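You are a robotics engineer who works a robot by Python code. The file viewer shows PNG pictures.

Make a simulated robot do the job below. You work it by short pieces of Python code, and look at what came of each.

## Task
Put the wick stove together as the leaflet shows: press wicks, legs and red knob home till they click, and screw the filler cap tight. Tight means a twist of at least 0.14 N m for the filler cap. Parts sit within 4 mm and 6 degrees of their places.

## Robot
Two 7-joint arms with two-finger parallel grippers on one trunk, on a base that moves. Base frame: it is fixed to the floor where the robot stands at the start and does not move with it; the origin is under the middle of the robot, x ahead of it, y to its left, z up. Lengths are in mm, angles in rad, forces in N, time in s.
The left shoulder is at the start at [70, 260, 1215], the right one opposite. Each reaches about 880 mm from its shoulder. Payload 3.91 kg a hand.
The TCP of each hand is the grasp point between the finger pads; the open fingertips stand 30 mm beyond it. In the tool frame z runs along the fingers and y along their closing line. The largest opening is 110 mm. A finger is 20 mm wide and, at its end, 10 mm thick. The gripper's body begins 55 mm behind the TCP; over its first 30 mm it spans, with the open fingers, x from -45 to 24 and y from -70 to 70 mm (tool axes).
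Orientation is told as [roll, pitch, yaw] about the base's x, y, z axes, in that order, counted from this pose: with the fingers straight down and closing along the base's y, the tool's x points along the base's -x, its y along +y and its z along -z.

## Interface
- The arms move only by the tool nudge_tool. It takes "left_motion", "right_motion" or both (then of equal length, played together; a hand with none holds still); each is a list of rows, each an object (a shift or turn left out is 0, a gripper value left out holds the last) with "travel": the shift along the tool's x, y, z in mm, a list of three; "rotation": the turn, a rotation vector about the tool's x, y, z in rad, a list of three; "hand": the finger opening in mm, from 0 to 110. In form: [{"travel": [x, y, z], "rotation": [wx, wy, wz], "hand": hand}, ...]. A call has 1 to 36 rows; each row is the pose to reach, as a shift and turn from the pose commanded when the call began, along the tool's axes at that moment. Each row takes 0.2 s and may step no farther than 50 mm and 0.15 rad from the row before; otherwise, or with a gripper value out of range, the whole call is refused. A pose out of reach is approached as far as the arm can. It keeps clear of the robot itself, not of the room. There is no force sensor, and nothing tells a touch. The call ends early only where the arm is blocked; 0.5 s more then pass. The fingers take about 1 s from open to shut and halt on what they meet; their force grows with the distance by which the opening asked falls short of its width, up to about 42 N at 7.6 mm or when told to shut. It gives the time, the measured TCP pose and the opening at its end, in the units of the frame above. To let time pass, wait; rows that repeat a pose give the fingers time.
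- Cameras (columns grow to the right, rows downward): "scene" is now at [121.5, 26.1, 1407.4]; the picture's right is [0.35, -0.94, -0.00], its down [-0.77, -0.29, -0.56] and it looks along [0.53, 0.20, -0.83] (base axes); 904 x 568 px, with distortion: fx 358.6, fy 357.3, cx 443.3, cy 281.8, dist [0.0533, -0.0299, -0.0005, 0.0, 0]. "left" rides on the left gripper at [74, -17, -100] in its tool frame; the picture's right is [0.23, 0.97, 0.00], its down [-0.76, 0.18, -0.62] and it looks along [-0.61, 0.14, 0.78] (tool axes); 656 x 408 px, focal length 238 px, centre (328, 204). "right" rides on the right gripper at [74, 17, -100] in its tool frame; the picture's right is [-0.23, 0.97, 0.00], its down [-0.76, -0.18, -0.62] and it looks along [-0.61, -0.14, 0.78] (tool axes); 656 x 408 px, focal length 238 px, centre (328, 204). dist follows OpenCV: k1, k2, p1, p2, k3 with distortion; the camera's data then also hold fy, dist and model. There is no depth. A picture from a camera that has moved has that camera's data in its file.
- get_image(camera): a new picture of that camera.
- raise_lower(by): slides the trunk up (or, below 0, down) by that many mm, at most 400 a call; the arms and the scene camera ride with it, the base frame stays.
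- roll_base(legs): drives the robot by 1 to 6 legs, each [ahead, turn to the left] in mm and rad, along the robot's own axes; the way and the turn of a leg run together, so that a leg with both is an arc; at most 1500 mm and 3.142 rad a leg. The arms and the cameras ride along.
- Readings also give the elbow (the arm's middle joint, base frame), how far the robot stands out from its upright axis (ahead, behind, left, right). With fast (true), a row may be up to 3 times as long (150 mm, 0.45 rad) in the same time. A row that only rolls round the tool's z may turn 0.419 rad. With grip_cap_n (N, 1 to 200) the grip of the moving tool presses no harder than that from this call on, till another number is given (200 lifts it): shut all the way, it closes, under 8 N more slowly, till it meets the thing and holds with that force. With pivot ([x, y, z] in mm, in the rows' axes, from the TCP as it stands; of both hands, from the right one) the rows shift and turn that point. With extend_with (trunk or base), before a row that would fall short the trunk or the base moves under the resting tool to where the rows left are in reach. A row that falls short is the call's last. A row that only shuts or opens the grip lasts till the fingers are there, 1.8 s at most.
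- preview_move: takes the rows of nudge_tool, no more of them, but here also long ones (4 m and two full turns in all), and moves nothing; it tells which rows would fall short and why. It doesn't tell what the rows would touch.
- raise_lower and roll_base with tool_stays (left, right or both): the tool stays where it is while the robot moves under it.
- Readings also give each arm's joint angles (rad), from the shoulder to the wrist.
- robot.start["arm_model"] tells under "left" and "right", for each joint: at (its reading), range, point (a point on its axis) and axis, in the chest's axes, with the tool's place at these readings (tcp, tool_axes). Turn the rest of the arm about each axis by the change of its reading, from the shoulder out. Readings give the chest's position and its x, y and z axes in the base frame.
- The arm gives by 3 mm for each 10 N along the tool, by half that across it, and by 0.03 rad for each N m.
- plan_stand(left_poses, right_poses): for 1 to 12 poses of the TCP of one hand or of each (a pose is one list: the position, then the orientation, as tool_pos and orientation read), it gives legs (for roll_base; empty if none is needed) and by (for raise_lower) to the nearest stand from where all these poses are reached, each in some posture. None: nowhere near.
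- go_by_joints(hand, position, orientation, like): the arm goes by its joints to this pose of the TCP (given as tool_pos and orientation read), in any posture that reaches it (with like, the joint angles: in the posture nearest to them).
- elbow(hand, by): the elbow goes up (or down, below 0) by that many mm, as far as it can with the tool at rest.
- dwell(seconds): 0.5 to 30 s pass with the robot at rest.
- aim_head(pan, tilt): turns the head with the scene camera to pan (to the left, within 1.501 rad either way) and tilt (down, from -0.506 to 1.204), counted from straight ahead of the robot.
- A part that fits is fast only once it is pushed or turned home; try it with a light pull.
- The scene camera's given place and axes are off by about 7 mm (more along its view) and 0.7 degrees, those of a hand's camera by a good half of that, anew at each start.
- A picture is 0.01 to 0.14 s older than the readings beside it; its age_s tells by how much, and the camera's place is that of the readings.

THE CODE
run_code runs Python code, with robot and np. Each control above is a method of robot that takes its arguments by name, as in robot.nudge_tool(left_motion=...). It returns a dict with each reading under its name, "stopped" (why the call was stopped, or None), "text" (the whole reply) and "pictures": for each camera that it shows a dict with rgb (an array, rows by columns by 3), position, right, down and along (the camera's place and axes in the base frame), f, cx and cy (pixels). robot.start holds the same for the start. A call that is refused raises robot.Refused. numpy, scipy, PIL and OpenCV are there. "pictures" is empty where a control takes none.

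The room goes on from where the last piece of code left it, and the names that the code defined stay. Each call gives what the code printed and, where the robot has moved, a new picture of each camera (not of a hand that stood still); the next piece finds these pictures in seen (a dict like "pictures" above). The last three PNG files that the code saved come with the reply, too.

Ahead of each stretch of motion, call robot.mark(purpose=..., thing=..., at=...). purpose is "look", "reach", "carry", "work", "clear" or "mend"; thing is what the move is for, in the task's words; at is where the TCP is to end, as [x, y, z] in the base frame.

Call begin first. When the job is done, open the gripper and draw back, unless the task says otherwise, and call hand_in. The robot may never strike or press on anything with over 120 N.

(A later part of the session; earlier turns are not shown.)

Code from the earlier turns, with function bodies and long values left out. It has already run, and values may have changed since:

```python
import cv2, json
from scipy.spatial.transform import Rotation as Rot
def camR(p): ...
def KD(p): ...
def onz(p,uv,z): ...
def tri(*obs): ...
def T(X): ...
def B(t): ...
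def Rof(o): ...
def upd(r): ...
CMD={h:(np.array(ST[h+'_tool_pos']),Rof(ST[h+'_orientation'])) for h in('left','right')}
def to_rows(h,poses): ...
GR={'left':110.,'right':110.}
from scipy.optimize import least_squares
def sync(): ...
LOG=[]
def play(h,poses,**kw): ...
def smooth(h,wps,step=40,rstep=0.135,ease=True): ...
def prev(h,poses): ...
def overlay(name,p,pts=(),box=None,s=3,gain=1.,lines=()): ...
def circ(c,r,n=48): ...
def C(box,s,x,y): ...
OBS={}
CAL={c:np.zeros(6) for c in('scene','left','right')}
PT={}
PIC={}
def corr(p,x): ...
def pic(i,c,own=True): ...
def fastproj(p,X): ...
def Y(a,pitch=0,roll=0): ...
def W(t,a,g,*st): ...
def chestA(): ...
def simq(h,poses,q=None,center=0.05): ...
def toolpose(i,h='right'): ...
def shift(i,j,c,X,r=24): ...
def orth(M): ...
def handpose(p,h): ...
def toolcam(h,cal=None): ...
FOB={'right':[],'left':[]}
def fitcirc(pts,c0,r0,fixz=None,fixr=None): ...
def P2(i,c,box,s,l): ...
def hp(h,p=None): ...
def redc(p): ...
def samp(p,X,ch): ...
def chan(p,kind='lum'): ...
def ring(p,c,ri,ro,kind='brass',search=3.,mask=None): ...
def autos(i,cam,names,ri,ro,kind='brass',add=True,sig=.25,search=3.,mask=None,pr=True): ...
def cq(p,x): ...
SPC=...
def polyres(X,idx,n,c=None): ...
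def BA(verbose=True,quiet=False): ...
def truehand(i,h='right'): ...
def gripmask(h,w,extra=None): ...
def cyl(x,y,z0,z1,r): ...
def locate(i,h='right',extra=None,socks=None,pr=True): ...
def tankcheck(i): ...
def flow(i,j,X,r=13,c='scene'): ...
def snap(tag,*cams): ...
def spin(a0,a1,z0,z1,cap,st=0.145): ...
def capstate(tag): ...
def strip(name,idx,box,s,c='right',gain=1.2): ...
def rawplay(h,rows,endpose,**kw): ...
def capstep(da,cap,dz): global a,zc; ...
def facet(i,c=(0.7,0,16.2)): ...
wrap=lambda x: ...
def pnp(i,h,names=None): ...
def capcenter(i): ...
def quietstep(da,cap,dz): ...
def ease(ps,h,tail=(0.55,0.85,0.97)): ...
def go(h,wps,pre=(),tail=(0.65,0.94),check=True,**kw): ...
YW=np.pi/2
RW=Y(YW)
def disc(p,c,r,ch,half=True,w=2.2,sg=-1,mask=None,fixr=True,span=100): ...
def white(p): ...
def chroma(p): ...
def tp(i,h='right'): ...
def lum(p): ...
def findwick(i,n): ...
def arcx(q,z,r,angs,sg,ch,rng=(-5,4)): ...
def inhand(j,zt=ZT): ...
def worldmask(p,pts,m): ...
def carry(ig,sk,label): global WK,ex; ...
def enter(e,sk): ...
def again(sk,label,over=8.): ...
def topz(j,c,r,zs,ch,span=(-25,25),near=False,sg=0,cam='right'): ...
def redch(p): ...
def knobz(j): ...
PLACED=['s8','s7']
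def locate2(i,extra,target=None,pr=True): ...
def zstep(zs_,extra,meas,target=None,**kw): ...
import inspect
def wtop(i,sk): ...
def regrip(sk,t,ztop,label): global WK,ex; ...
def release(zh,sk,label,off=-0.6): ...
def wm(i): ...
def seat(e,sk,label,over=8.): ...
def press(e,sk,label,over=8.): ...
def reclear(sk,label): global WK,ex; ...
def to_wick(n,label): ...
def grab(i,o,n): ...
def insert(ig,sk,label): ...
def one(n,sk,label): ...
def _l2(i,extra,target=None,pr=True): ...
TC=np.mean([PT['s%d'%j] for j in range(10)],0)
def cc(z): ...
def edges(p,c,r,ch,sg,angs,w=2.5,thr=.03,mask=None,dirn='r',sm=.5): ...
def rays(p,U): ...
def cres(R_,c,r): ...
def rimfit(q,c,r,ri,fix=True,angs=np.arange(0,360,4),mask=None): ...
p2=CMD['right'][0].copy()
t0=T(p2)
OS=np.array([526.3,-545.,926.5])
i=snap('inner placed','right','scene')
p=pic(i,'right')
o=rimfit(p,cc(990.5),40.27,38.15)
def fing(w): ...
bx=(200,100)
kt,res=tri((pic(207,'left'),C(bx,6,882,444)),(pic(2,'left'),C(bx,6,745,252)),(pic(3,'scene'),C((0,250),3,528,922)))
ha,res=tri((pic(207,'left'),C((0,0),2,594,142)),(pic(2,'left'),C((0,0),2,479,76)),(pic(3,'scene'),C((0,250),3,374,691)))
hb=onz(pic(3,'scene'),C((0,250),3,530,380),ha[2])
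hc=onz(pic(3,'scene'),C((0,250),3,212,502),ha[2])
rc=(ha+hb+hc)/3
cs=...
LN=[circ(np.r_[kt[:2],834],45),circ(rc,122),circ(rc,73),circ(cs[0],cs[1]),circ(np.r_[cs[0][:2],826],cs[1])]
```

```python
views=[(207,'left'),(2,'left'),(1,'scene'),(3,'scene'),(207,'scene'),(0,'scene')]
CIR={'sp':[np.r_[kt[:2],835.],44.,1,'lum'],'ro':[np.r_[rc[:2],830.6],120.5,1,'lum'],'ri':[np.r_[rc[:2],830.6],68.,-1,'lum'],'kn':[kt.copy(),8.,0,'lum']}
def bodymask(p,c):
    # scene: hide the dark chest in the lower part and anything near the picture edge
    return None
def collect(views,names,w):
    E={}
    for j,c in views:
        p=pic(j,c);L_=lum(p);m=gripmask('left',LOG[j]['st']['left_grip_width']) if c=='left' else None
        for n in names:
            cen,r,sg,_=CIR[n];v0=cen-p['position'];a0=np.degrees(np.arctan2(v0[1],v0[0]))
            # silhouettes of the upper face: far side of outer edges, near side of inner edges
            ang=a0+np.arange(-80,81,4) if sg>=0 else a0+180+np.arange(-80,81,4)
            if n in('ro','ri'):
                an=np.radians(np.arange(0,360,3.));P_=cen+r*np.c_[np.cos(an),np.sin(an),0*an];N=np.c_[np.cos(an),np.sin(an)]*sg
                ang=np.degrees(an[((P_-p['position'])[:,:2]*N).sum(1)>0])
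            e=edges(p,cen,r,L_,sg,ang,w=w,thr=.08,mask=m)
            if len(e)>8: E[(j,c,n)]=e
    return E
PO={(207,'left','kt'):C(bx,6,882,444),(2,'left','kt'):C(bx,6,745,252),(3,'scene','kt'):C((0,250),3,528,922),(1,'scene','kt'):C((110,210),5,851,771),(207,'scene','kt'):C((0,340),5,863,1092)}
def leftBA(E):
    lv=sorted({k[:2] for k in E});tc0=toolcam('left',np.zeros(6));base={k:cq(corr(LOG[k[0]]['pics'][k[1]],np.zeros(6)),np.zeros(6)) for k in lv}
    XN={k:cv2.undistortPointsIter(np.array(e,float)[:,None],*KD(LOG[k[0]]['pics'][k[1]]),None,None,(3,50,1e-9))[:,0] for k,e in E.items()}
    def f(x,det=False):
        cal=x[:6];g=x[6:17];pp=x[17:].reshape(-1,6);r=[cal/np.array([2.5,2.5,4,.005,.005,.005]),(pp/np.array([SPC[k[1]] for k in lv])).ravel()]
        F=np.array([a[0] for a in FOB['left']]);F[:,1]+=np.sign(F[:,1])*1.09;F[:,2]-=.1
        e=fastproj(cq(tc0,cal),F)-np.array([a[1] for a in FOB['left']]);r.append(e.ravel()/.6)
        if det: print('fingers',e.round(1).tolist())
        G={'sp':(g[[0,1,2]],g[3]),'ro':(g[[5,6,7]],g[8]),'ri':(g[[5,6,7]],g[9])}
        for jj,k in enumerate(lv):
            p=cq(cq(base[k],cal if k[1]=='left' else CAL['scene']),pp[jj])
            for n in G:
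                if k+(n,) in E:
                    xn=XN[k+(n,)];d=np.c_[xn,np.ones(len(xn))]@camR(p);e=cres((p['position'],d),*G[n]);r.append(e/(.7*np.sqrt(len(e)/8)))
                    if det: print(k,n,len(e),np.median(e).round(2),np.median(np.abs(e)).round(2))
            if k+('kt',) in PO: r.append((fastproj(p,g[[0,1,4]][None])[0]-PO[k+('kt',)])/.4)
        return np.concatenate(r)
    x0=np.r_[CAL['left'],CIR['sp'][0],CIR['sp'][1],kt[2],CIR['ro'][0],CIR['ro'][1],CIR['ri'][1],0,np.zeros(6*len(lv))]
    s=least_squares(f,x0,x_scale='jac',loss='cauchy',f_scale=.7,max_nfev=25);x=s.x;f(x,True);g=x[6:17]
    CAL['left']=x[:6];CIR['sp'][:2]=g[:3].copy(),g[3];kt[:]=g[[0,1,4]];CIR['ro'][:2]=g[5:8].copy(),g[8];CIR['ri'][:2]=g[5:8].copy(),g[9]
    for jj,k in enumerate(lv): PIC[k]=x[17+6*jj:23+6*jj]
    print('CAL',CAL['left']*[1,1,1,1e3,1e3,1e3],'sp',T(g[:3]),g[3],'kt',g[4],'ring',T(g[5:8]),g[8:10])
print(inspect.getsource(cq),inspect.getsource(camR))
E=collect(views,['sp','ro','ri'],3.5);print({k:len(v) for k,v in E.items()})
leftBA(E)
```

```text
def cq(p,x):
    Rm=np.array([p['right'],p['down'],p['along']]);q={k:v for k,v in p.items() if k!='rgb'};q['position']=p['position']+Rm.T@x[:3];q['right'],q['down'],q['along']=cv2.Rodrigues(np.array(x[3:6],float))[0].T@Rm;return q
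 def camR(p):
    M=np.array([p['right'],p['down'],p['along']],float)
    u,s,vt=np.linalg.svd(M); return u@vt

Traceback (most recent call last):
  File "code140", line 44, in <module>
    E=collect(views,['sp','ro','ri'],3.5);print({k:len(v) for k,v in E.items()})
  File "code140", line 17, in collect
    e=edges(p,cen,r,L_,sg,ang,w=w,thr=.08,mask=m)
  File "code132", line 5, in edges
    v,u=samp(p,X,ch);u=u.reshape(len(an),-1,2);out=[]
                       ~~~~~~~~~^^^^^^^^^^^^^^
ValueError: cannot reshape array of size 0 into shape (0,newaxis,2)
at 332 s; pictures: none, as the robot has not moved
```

```python
_edges=edges
def edges(p,c,r,ch,sg,angs,**kw):
    return np.zeros((0,2)) if len(angs)==0 else _edges(p,c,r,ch,sg,angs,**kw)
E=collect(views,['sp','ro','ri'],3.5);print({k:len(v) for k,v in E.items()})
leftBA(E)
E=collect(views,['sp','ro','ri'],2.);leftBA(E)
LN=[circ(*CIR[n][:2]) for n in('sp','ro','ri')]+[circ(kt,8),circ(CIR['sp'][0],8)]
overlay('a.png',pic(2,'left'),pts=[kt],lines=LN,box=(285,95,365,175),s=10,gain=1.3)
overlay('b.png',pic(207,'scene'),pts=[kt],lines=LN,box=(135,500,235,568),s=10,gain=1.3)
```

```text
{(207, 'left', 'sp'): 41, (207, 'left', 'ro'): 51, (2, 'left', 'sp'): 41, (2, 'left', 'ro'): 23, (1, 'scene', 'sp'): 40, (1, 'scene', 'ro'): 64, (1, 'scene', 'ri'): 53, (3, 'scene', 'sp'): 23, (3, 'scene', 'ro'): 64, (3, 'scene', 'ri'): 53, (207, 'scene', 'sp'): 23, (207, 'scene', 'ro'): 64, (207, 'scene', 'ri'): 53, (0, 'scene', 'sp'): 41, (0, 'scene', 'ro'): 62, (0, 'scene', 'ri'): 52}
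fingers [[0.3, -0.2], [0.2, 0.0], [-0.2, 0.8], [-0.2, -0.5], [-0.0, -0.1], [-0.6, 0.4], [0.1, -0.1], [0.1, -0.0], [-0.1, 0.9]]
(0, 'scene') sp 41 0.04 0.13
(0, 'scene') ro 62 0.02 0.2
(0, 'scene') ri 52 0.09 0.23
(1, 'scene') sp 40 0.04 0.11
(1, 'scene') ro 64 -0.07 0.3
(1, 'scene') ri 53 0.04 0.18
(2, 'left') sp 41 -0.01 0.18
(2, 'left') ro 23 0.03 0.13
(3, 'scene') sp 23 -0.06 0.15
(3, 'scene') ro 64 -0.07 0.2
(3, 'scene') ri 53 -0.07 0.21
(207, 'left') sp 41 0.13 0.19
(207, 'left') ro 51 -0.14 0.2
(207, 'scene') sp 23 -0.07 0.1
(207, 'scene') ro 64 0.03 0.15
(207, 'scene') ri 53 -0.01 0.19
CAL [ 3.08 -2.77  1.25  2.57 -0.82 -0.11] sp [343.67 360.18 835.77] 43.600475469523225 kt 853.99506595853 ring [592.45 486.   830.96] [119.92  67.86]
fingers [[0.3, -0.2], [0.2, 0.0], [-0.2, 0.8], [-0.2, -0.5], [-0.0, -0.1], [-0.6, 0.4], [0.1, -0.1], [0.1, -0.0], [-0.1, 0.9]]
(0, 'scene') sp 41 0.01 0.09
(0, 'scene') ro 61 0.01 0.12
(0, 'scene') ri 52 0.04 0.2
(1, 'scene') sp 39 0.04 0.14
(1, 'scene') ro 64 -0.0 0.11
(1, 'scene') ri 53 0.03 0.15
(2, 'left') sp 41 -0.01 0.2
(2, 'left') ro 23 0.03 0.16
(3, 'scene') sp 23 -0.04 0.11
(3, 'scene') ro 64 -0.04 0.15
(3, 'scene') ri 53 -0.03 0.14
(207, 'left') sp 41 0.1 0.22
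(207, 'left') ro 50 -0.11 0.21
(207, 'scene') sp 23 -0.08 0.1
(207, 'scene') ro 64 0.04 0.14
(207, 'scene') ri 53 -0.04 0.14
CAL [ 3.14 -2.68  1.25  3.17 -1.2  -0.01] sp [343.72 360.37 835.77] 43.52616023713073 kt 853.7852568044709 ring [592.5  486.1  831.01] [119.85  67.88]
at 332 s; pictures: a.png, b.png
```

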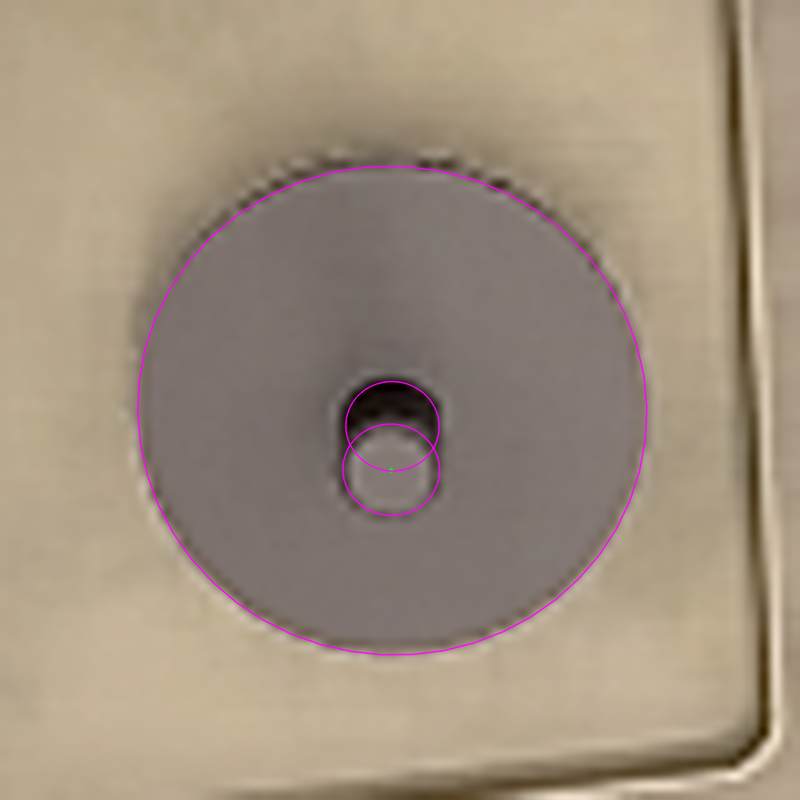

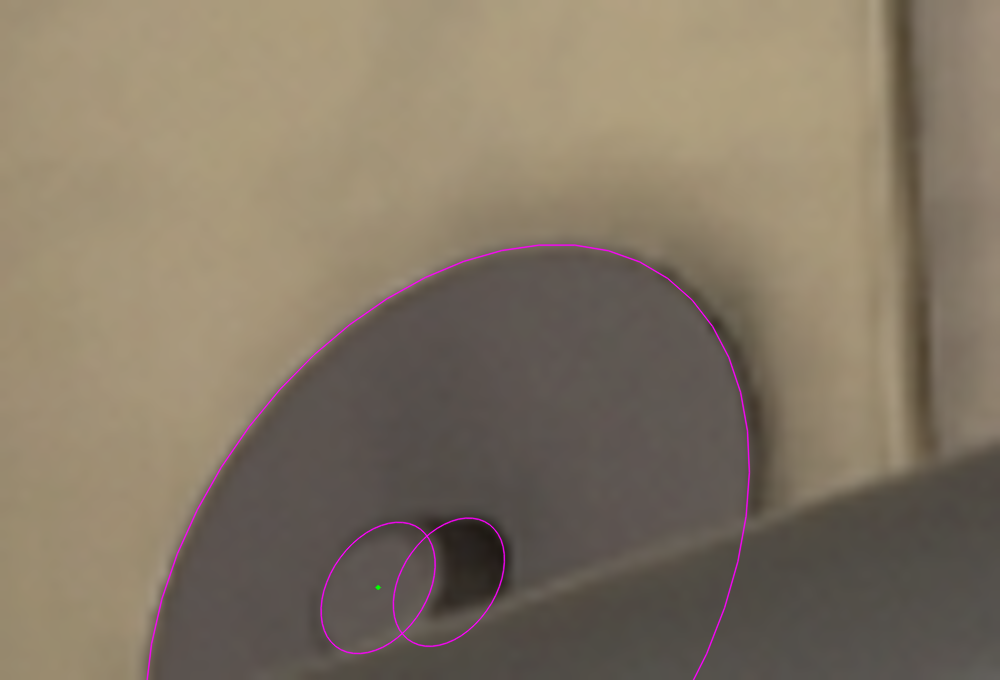

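```python
SPc=T(CIR['sp'][0]);print(SPc);RL=Y(np.pi)
print(T(CMD['left'][0]),Rot.from_matrix(CMD['left'][1]@RL.T).as_rotvec())
psL=ease(smooth('left',[W((470,395,1010),np.pi,48),W((410,366,935),np.pi,38),W((SPc[0]+4,SPc[1],903),np.pi,34),W((SPc[0],SPc[1],897),np.pi,32)],step=45),'left',(0.65,0.94))
print(prev('left',psL))
for o_ in simq('left',psL): print(o_[0].round(2),round(float(np.max(o_[1])),2),o_[3].round(0))
t0=T(CMD['right'][0]);PX=OS[0]-65
psR=ease(smooth('right',[W((668,-130,1042),YW,70),W((620,-330,1030),YW,45),W((520,-500,990),YW,26),W((PX+1,OS[1],968),YW,22)],step=45),'right',(0.65,0.94))
print(prev('right',psR),len(psL),len(psR))
print(robot.start['arm_model']['left'])
```

```text
[343.72 360.37 835.77]
[ 482.82  424.68 1130.1 ] [-0.   -0.   -0.04]
every row is in reach
[ 2.12  1.27 -2.22  2.37 -1.37  0.02 -0.55] 0.02 [ 338.  598. 1397.]
[ 1.9   1.25 -2.15  2.36 -1.31 -0.11 -0.52] 0.02 [ 354.  595. 1373.]
[ 1.71  1.22 -2.09  2.35 -1.25 -0.23 -0.49] 0.02 [ 369.  590. 1349.]
[ 1.54  1.19 -2.05  2.36 -1.2  -0.37 -0.47] 0.02 [ 376.  586. 1322.]
[ 1.36  1.18 -2.02  2.39 -1.16 -0.51 -0.45] 0.02 [ 375.  584. 1293.]
[ 1.2   1.2  -1.98  2.43 -1.12 -0.65 -0.46] 0.03 [ 361.  586. 1270.]
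[ 1.06  1.22 -1.93  2.43 -1.08 -0.73 -0.51] 0.03 [ 345.  589. 1255.]
[ 0.98  1.23 -1.88  2.43 -1.06 -0.77 -0.55] 0.03 [ 335.  591. 1247.]
[ 0.93  1.23 -1.84  2.43 -1.07 -0.77 -0.55] 0.03 [ 331.  591. 1244.]
every row is in reach 9 15
{'at': [2.3623, 0.37821, -1.4399, 2.41484, -1.19503, 0.77859, -2.46702], 'range': [[-1.15192, 2.96706], [-0.40143, 2.56563], [-2.56563, 2.56563], [0.03491, 2.51327], [-1.46608, 1.46608], [-2.00713, 2.00713], [-3.00197, 3.00197]], 'point': [[69.9, 188.0, 0.1], [69.9, 260.3, 0.0], [144.0, 302.3, 75.1], [322.1, 371.5, 261.2], [251.4, 151.7, 222.6], [293.9, 117.6, 167.4], [293.9, 117.6, 112.4]], 'axis': [[0.0, -1.0, 0.0002], [-0.7115, 0.0001, 0.7027], [-0.653, -0.3693, -0.6612], [0.7393, -0.1214, -0.6624], [-0.5567, 0.4432, -0.7026], [0.6237, 0.7816, -0.0011], [0.0004, 0.0011, 1.0]], 'slides': [False, False, False, False, False, False, False], 'tcp': [293.9, 117.4, -22.6], 'tool_axes': [[-1.0, -0.001, 0.0004], [-0.001, 1.0, -0.0011], [-0.0004, -0.0011, -1.0]]}
at 332 s; pictures: scene
```

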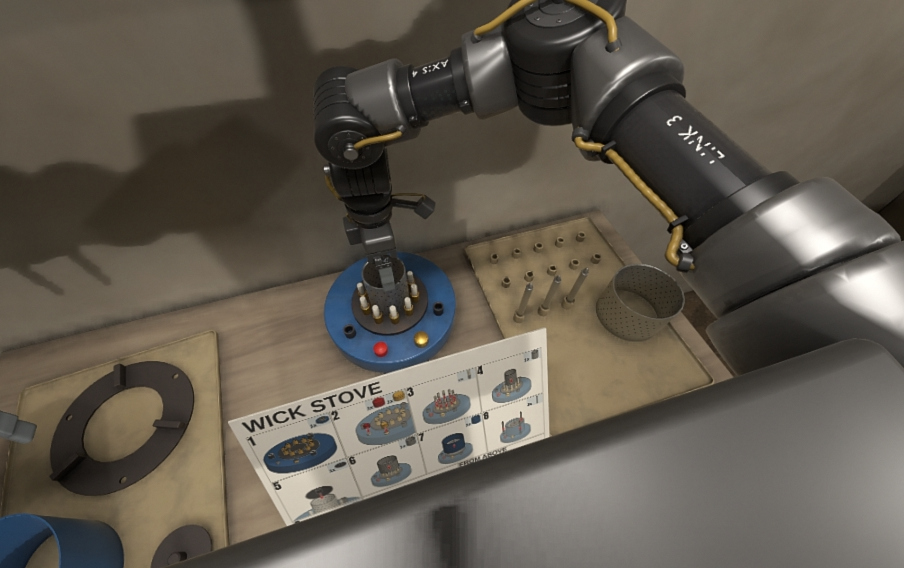

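```python
def play2(pl,pr,**kw):
    r=upd(robot.nudge_tool(left_motion=to_rows('left',pl),right_motion=to_rows('right',pr),**kw))
    if r['stopped'] is not None: print('STOPPED',r['stopped'],r['text'][:600])
    for h,ps in(('left',pl),('right',pr)):
        if r['stopped'] is None: CMD[h]=(np.array(ps[-1][0],float),ps[-1][1])
        GR[h]=ps[-1][2];p=np.array(r[h+'_tool_pos'])
        print(h,'T',T(p),'err',T(p-ps[-1][0]),'rot',Rot.from_matrix(Rof(r[h+'_orientation'])@ps[-1][1].T).as_rotvec()*1000,'w',r[h+'_grip_width'],'t',r['clock'])
    return r
def fitlen(h,wps,n,tail=(0.65,0.94),pre=()):
    sv=(CMD[h],GR[h])
    if pre: CMD[h]=(pre[-1][0],pre[-1][1]);GR[h]=pre[-1][2]
    try:
        for st_ in np.arange(47,3,-.25):
            ps=smooth(h,wps,step=st_,rstep=.135*st_/47)
            if len(ps)+len(tail)+len(pre)>=n: break
    finally: CMD[h],GR[h]=sv
    ps=ease(list(pre)+ps,h,tail);assert len(ps)==n,(len(ps),n);return ps
psL=fitlen('left',[W((470,395,1010),np.pi,48),W((410,366,935),np.pi,38),W((SPc[0]+4,SPc[1],903),np.pi,34),W((SPc[0],SPc[1],897),np.pi,32)],len(psR))
print(robot.preview_move(left_motion=to_rows('left',psL),right_motion=to_rows('right',psR))['text'])
robot.mark(purpose='reach',thing='flame spreader (left hand; the right hand goes to the outer sleeve)',at=[float(x) for x in B((SPc[0],SPc[1],868.5))])
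r=play2(psL,psR)
i=snap('spreader hover','left','right','scene')
overlay('a.png',pic(i,'left'),lines=[circ(*CIR['sp'][:2]),circ(kt,8),circ(CIR['sp'][0],8)],box=(200,40,460,260),s=5,gain=1.3)
```

```text
every row is in reach
left T [344.92 362.28 896.4 ] err [ 1.2   1.91 -0.6 ] rot [ 5.63  2.31 -0.41] w 32.1 t 335.3
right T [ 463.68 -544.17  970.1 ] err [1.38 0.83 2.1 ] rot [-5.1  -0.14  1.2 ] w 21.5 t 335.3
log 209 hand by cam [343.91 361.07 896.27] d [ 0.19  0.71 -0.73] rot [3.85 1.78 1.21]
hand by cam [ 462.38 -544.71  969.38] d [0.08 0.29 1.38] rot [-2.41  2.7   2.86]
at 335 s; pictures: scene, right, left, a.png
```

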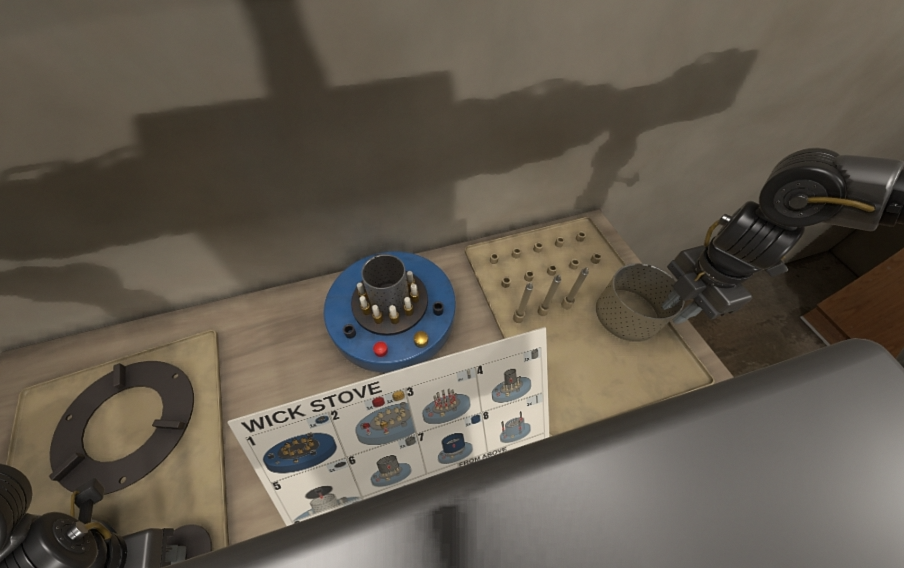

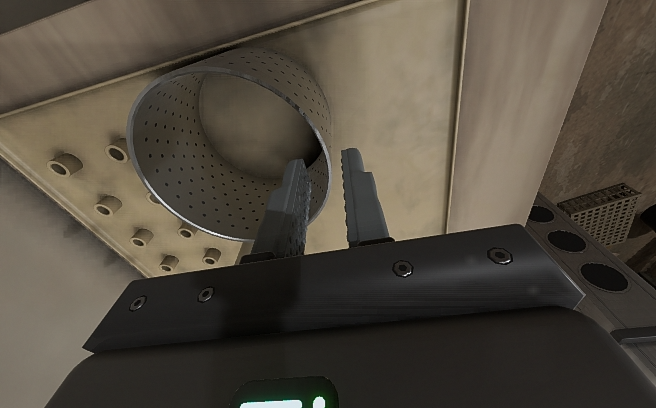

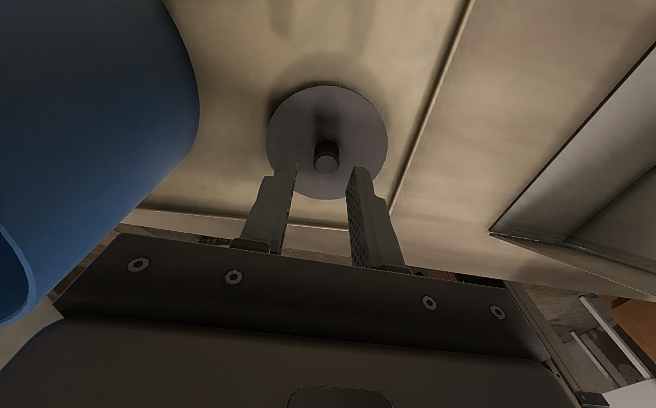

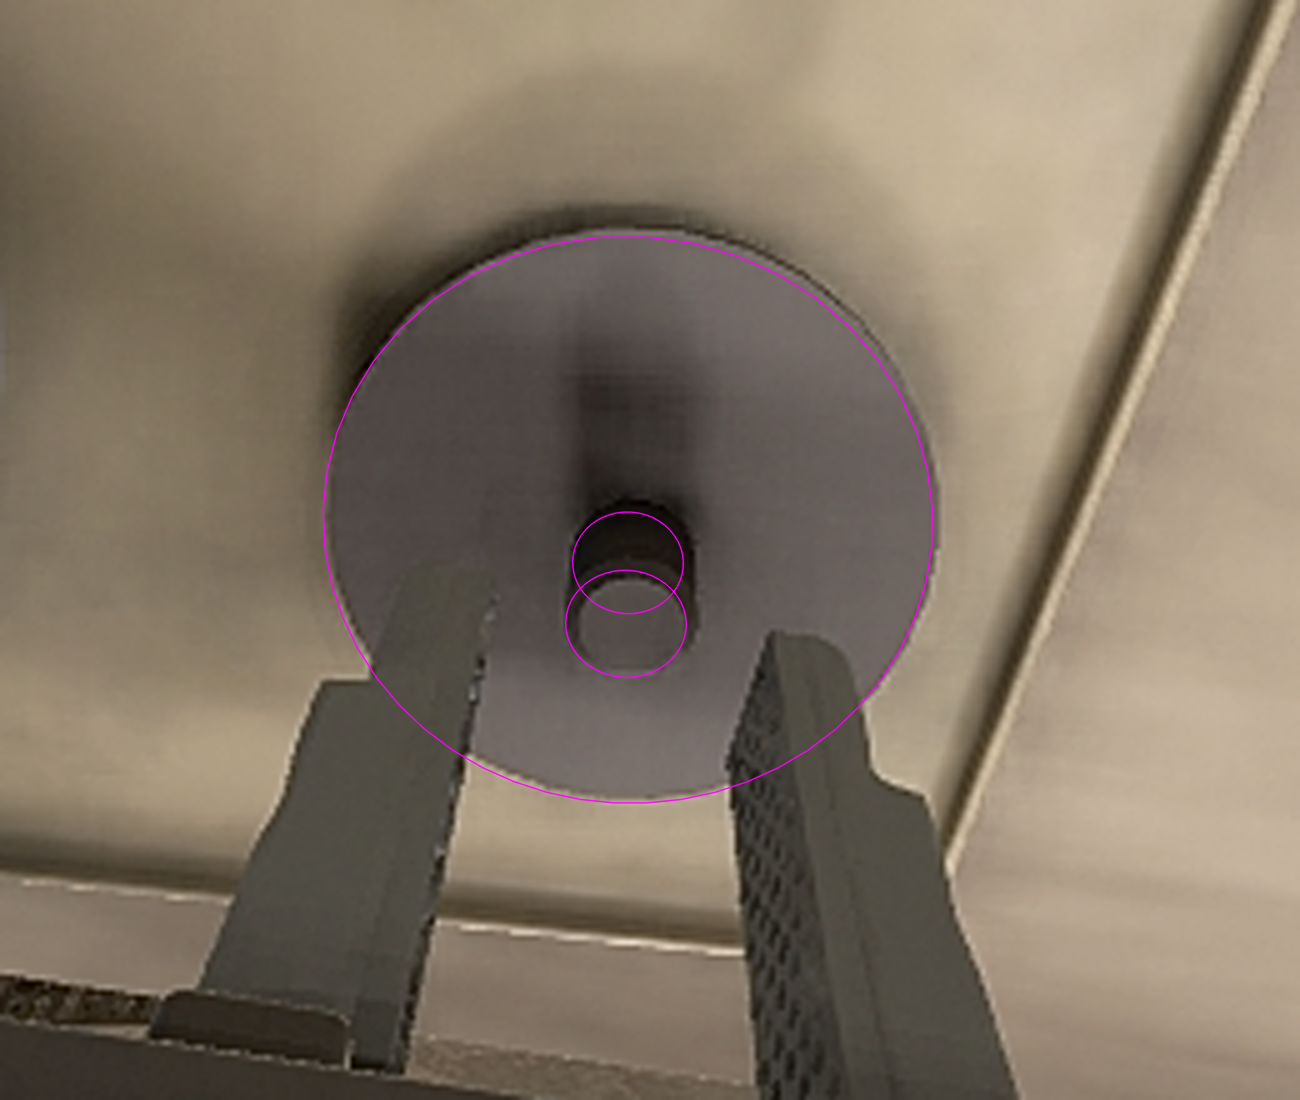

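```python
iO=i
def spfit(q,c,r=43.6,mask=None,fixz=None,sg=1,w0=3.,angs=np.arange(0,360,4),ch=None):
    ch=lum(q) if ch is None else ch;c=np.array(c,float)
    for it in range(3):
        E_=edges(q,c,r,ch,sg,angs,w=w0 if it==0 else 1.3,thr=.05,mask=mask);R_=rays(q,E_)
        s=least_squares(lambda x:np.r_[cres(R_,x,r),0 if fixz is None else (x[2]-fixz)*5],c,loss='cauchy',f_scale=.2);c=s.x
    return c,len(E_),np.median(np.abs(s.fun))
p=pic(i,'left');o=spfit(p,CIR['sp'][0],mask=gripmask('left',32));print(T(o[0]),o[1:]);t,Rh=truehand(i,'left');print('in tool',Rh.T@(o[0]-t))
o=spfit(p,CIR['sp'][0],mask=gripmask('left',32),fixz=835.8);print(T(o[0]),o[1:],'in tool',Rh.T@(o[0]-t))
p0=CMD['left'][0]+(o[0]-t)*[1,1,0]*.8
r=play('left',[(np.r_[p0[:2],z],RL,g) for z,g in ((885,30),(874,28),(869.8,27),(869.2,27),(869.2,0))],grip_cap_n=200)
ig=snap('spreader grip','left');q=tp(ig,'left');o=spfit(q,(0,0,33.3),mask=gripmask('left',17));print(o)
overlay('a.png',q,lines=[circ(o[0],43.6),circ(o[0],9),circ(o[0]-[0,0,18],9)],box=(200,40,460,260),s=5,gain=1.6)
```

```text
[345.93 360.68 837.45] (69, np.float64(0.23331908359714149))
in tool [ 2.13  0.62 58.81]
[345.27 359.99 835.83] (69, np.float64(0.26623845393882917)) in tool [ 1.47  1.32 60.43]
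left T [345.07 360.7  868.5 ] err [ 0.27  1.21 -0.7 ] rot [ 5.18  4.26 -0.42] w 16.7 t 336.8
log 210 hand by cam [343.66 359.45 868.77] d [-1.15 -0.05 -0.43] rot [ 4.56  1.93 -0.16]
(array([ 0.89, -0.98, 31.53]), 61, np.float64(0.20155869712178287))
at 337 s; pictures: scene, left, a.png
```

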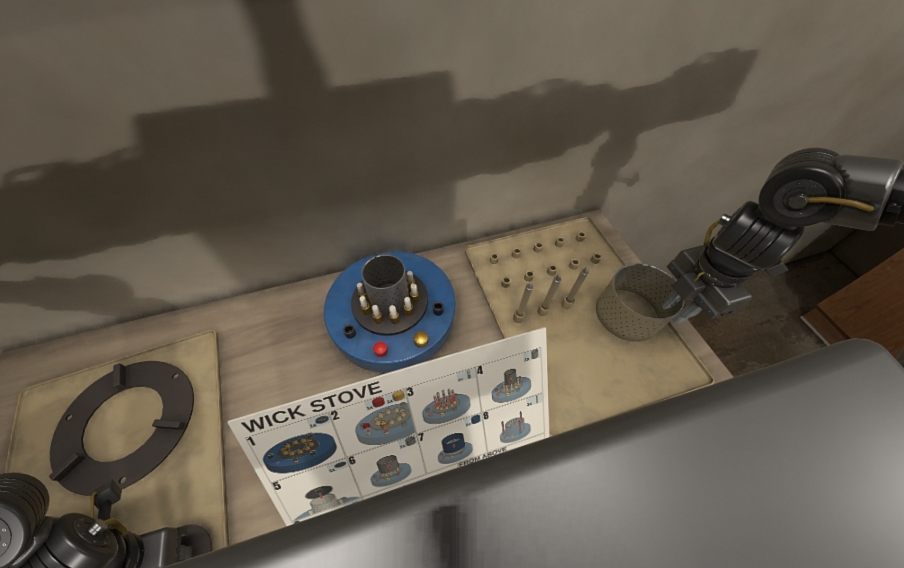

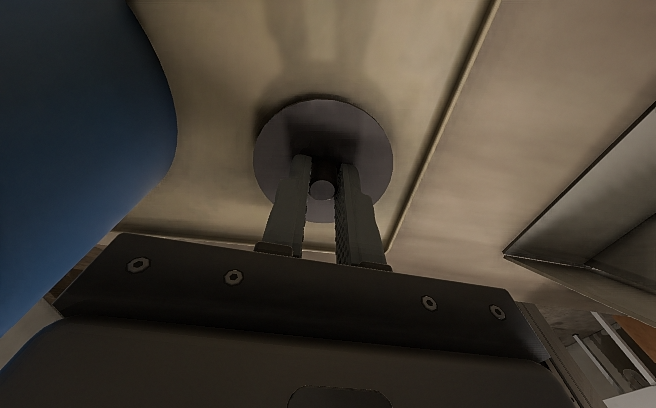

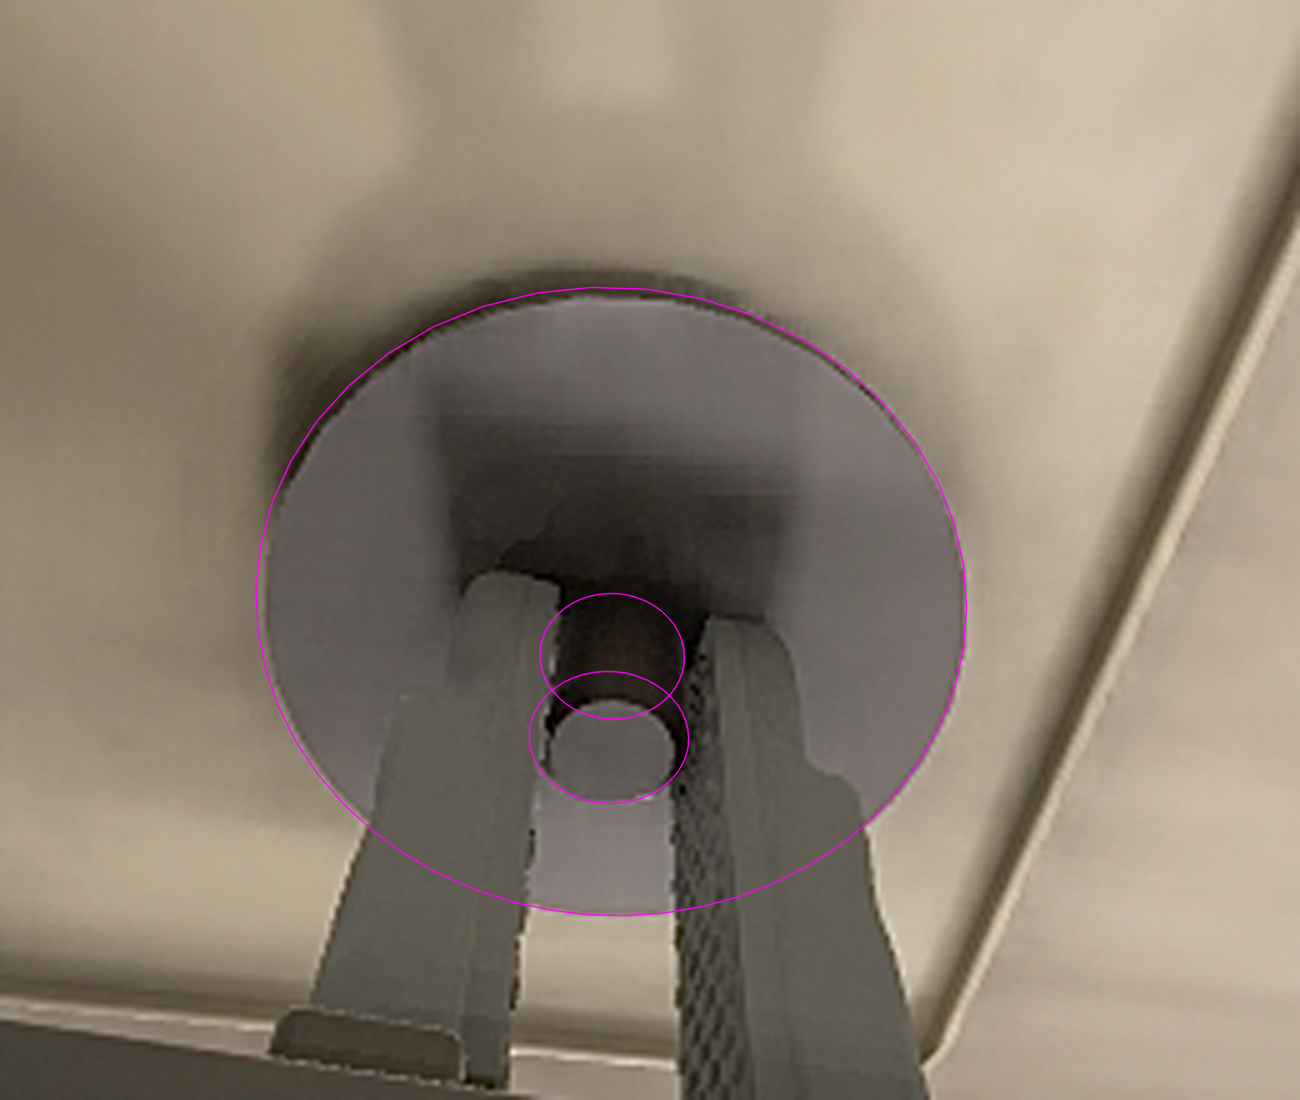

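```python
WM=[cyl(*TC[:2],890,991,42)]
def loc(i,h,extra=None,wicks=True,gs=('g0','g1','g2'),pr=True):
    m0=gripmask(h,LOG[i]['st'][h+'_grip_width'],extra)
    for search in(3.0,0.8):
        m=m0.copy();p=pic(i,h)
        for k in [k for k in OBS if k[:2]==(i,h)]: del OBS[k]
        def hidden(X,z):
            mm=m0.copy()
            for Wm in WM:
                c_=Wm.mean(0)
                if np.linalg.norm((X-p['position'])[:2])>np.linalg.norm((c_-p['position'])[:2]): worldmask(p,Wm,mm)
            return mm
        for n in gs:
            u=fastproj(p,PT[n][None])[0]
            if not(-5<u[0]<660 and -5<u[1]<300): continue
            try: o=ring(p,PT[n],7.15,10.2,'r',search,hidden(PT[n],0))
            except ValueError: o=None
            if o is not None and o[3]>=36 and o[4]<.22: OBS[(i,h,n)]=(fastproj(p,o[0][None])[0],.35)
        for n in (PLACED if wicks else []):
            X=PT[n]+[0,0,28.1];PT['t'+n]=X;u=fastproj(p,X[None])[0];mm=hidden(X,0)
            if not(8<u[0]<648 and 8<u[1]<300) or mm[int(u[1]),int(u[0])]: continue
            try: o=disc(p,X,5.4,lum(p),mask=mm,w=2.5 if search>1 else 1.2)
            except ValueError: o=None
            if o is not None and o[2]>=34 and o[3]<.17: OBS[(i,h,'t'+n)]=(fastproj(p,o[0][None])[0],.6)
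        res=pnp(i,h)
    t,Rh=truehand(i,h)
    if pr: print('  loc',res,[k[2] for k in OBS if k[:2]==(i,h)],'true-cmd',T(t-CMD[h][0]),'rot',(Rot.from_matrix(Rh@CMD[h][1].T).as_rotvec()*1000).round(1))
    return t,Rh
SS=np.array([0.3,-0.3,42.8]);p0=CMD['left'][0].copy();t0=T(p0);tg=T(cc(1001)-RL@SS)
robot.mark(purpose='carry',thing='flame spreader',at=[float(x) for x in B((tg[0],tg[1],1026))])
r=go('left',[W((t0[0]+25,t0[1],912),np.pi,0),W((430,358,950),np.pi,0),W((520,320,1010),np.pi,0),W((620,200,1055),np.pi,0),W((tg[0]-3,tg[1]+40,1060),np.pi,0),W((tg[0],tg[1]+2,1052),np.pi,0),W(tg,np.pi,0)],pre=[(p0+[0,0,z],RL,0) for z in (7,22)],step=45,tail=(0.6,0.88,0.98))
i=snap('spreader over','left','scene');exs=cyl(0,0,31,36,45)
t,Rh=loc(i,'left',exs);print('bottom-centre',T(t+Rh@SS-cc(990.2)))
overlay('a.png',pic(i,'left'),pts=[PT['t'+n] for n in PLACED],lines=[circ(cc(890.3),40),circ(cc(990.2),40.5),circ(t+Rh@[.3,-.3,32.8],43.6)]+[circ(PT[g],10.2) for g in('g0','g1','g2')],box=(170,0,490,290),s=4,gain=1.5)
```

```text
left T [ 678.62  -40.73 1041.6 ] err [ 1.67 -0.09 -2.2 ] rot [3.67 1.87 1.59] w 16.7 t 341.2
log 211 hand by cam [ 679.55  -40.89 1042.81] d [ 2.6  -0.25 -0.99] rot [2.56 3.41 0.97]
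  loc (5, 0.38) ['g2', 'ts8', 'ts9', 'ts0', 'ts1'] true-cmd [ 0.46 -0.8  -1.01] rot [1.1 5.1 1.1]
bottom-centre [ 0.26 -0.7   9.79]
at 341 s; pictures: scene, left, a.png
```

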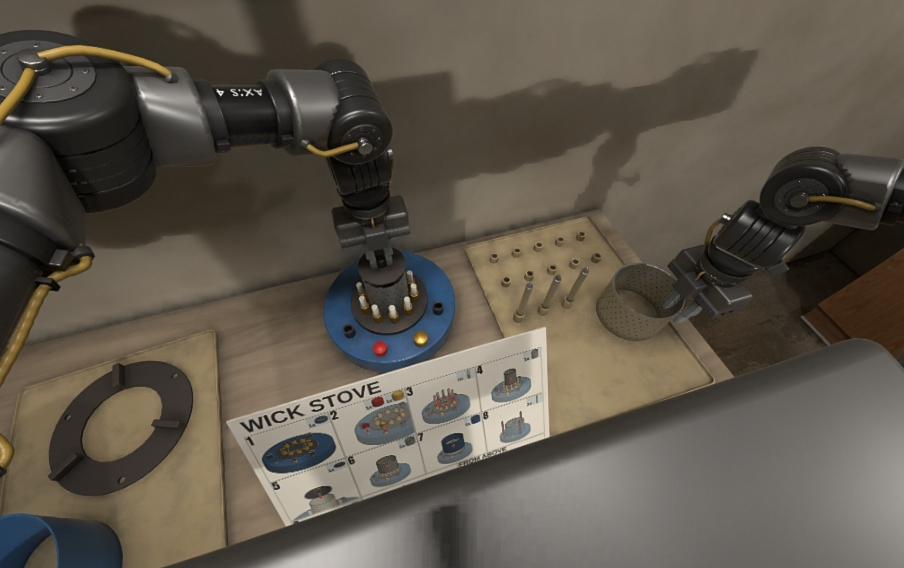

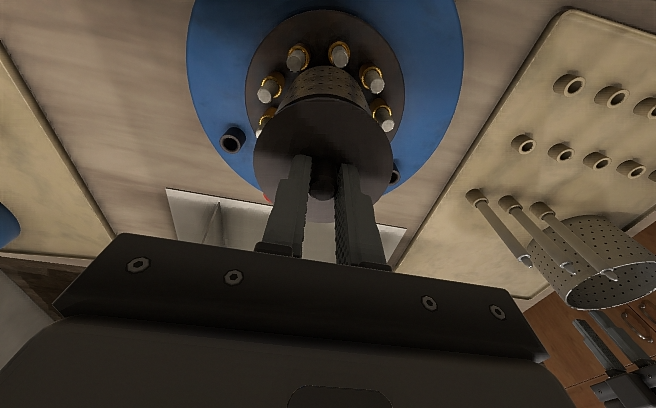

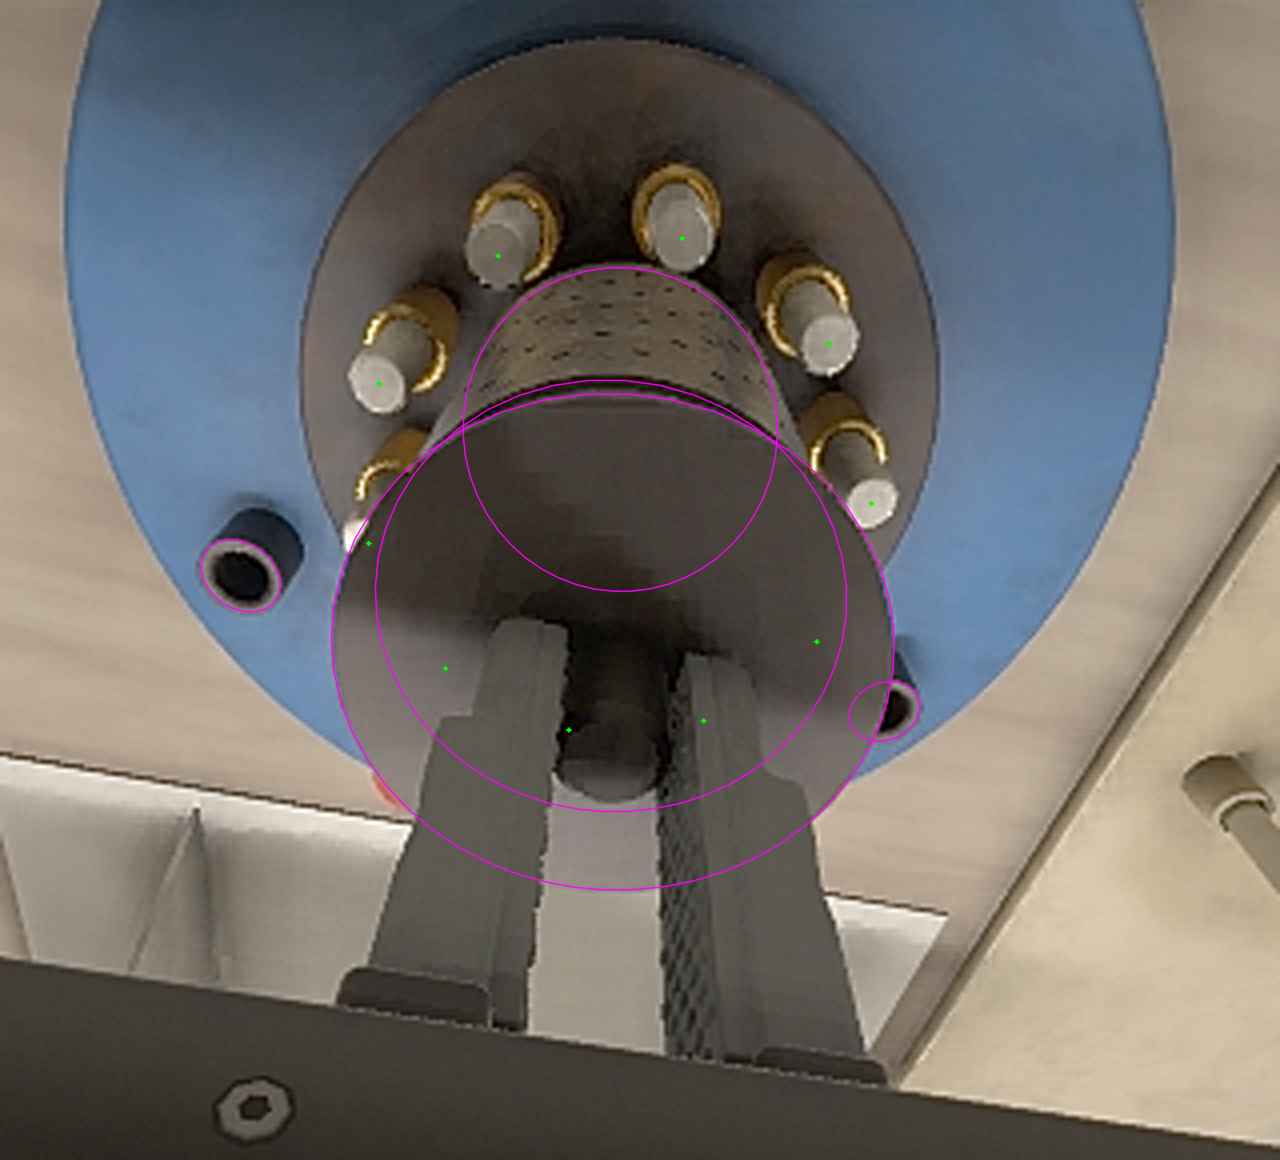

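```python
def pnpw(i,h,k=3.):
    ks=[k_ for k_ in OBS if k_[:2]==(i,h) and k_[2] in PT];b=cq(corr(LOG[i]['pics'][h],CAL[h]),np.zeros(6))
    X=np.array([PT[k_[2]] for k_ in ks]);u=np.array([OBS[k_][0] for k_ in ks]);s=np.array([OBS[k_][1] for k_ in ks])[:,None]
    r=least_squares(lambda x:np.r_[((fastproj(cq(b,x),X)-u)/s).ravel(),x/SPC[h]/[k,k,k,1.6,1.6,1.6]],np.zeros(6),x_scale=SPC[h],loss='soft_l1',f_scale=2)
    PIC[(i,h)]=r.x;e=fastproj(cq(b,r.x),X)-u;return {k_[2]:ee.round(2).tolist() for k_,ee in zip(ks,e)}
print(SPC['left'],pnpw(i,'left'));t,Rh=truehand(i,'left');print('bottom-centre',T(t+Rh@SS-cc(990.2)),T(t-CMD['left'][0]))
q=tp(i,'left');o=spfit(q,(0.3,-.3,32.8),mask=gripmask('left',17),fixz=32.8,sg=0,w0=1.5);print(o)
overlay('a.png',pic(i,'scene'),pts=[PT['t'+n] for n in PLACED],lines=[circ(cc(890.3),40),circ(cc(990.2),40.5),circ(t+Rh@[.3,-.3,32.8],43.6)]+[circ(PT[g],10.2) for g in('g0','g1','g2')],box=(335,235,455,345),s=10,gain=1.6)
```

```text
[0.7 0.7 0.7 0.  0.  0. ] {'g2': [-0.09, -0.03], 'ts8': [-0.05, -0.05], 'ts9': [0.65, 0.51], 'ts0': [-0.59, 0.07], 'ts1': [0.2, -0.39]}
bottom-centre [ 0.08 -0.72  9.49] [ 0.25 -0.84 -1.31]
(array([ 0.01, -0.2 , 32.79]), 61, np.float64(0.20254275597310567))
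at 341 s; pictures: a.png
```

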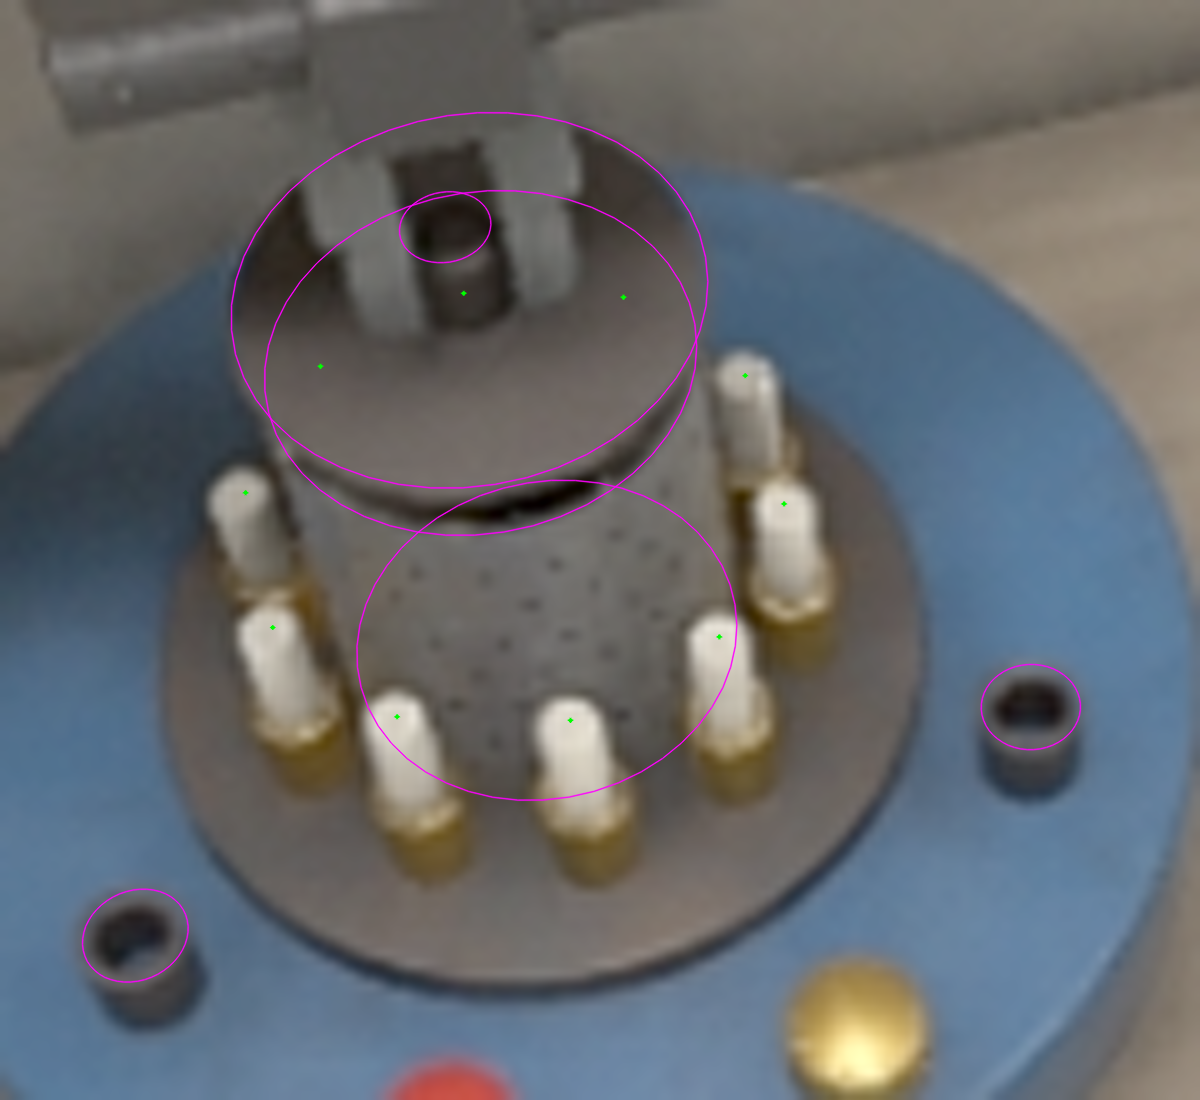

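```python
SS=np.array([0.05,-0.2,42.8]);e=t+Rh@SS-cc(990.2);p2=CMD['left'][0]-e*[1,1,0]*.8
r=play('left',[(np.r_[p2[:2],z],RL,0) for z in (1040,1035.5,1031.5,1028,1025.8,1025.2)])
i=snap('spreader down','left','scene');t,Rh=loc(i,'left',exs,pr=False);print(pnpw(i,'left'));t,Rh=truehand(i,'left');print('bottom-centre',T(t+Rh@SS-cc(990.2)),T(t-CMD['left'][0]))
overlay('a.png',pic(i,'scene'),lines=[circ(cc(990.2),40.5),circ(t+Rh@[.05,-.2,32.8],43.6)],box=(335,235,455,345),s=10,gain=1.6)
```

```text
left T [ 677.92  -39.75 1025.7 ] err [0.83 0.23 0.5 ] rot [1.95 0.45 2.59] w 16.7 t 342.5
log 212 hand by cam [ 677.73  -40.01 1025.07] d [ 0.64 -0.03 -0.13] rot [1.35 1.24 0.64]
{'g1': [0.18, 0.1], 'g2': [-0.2, -0.02], 'ts8': [0.27, 0.16], 'ts9': [0.89, -0.04], 'ts0': [-0.57, -0.34], 'ts1': [-0.39, 0.16]}
bottom-centre [-0.25  0.13 -6.44] [-0.05 -0.47  1.36]
at 343 s; pictures: scene, left, a.png
```

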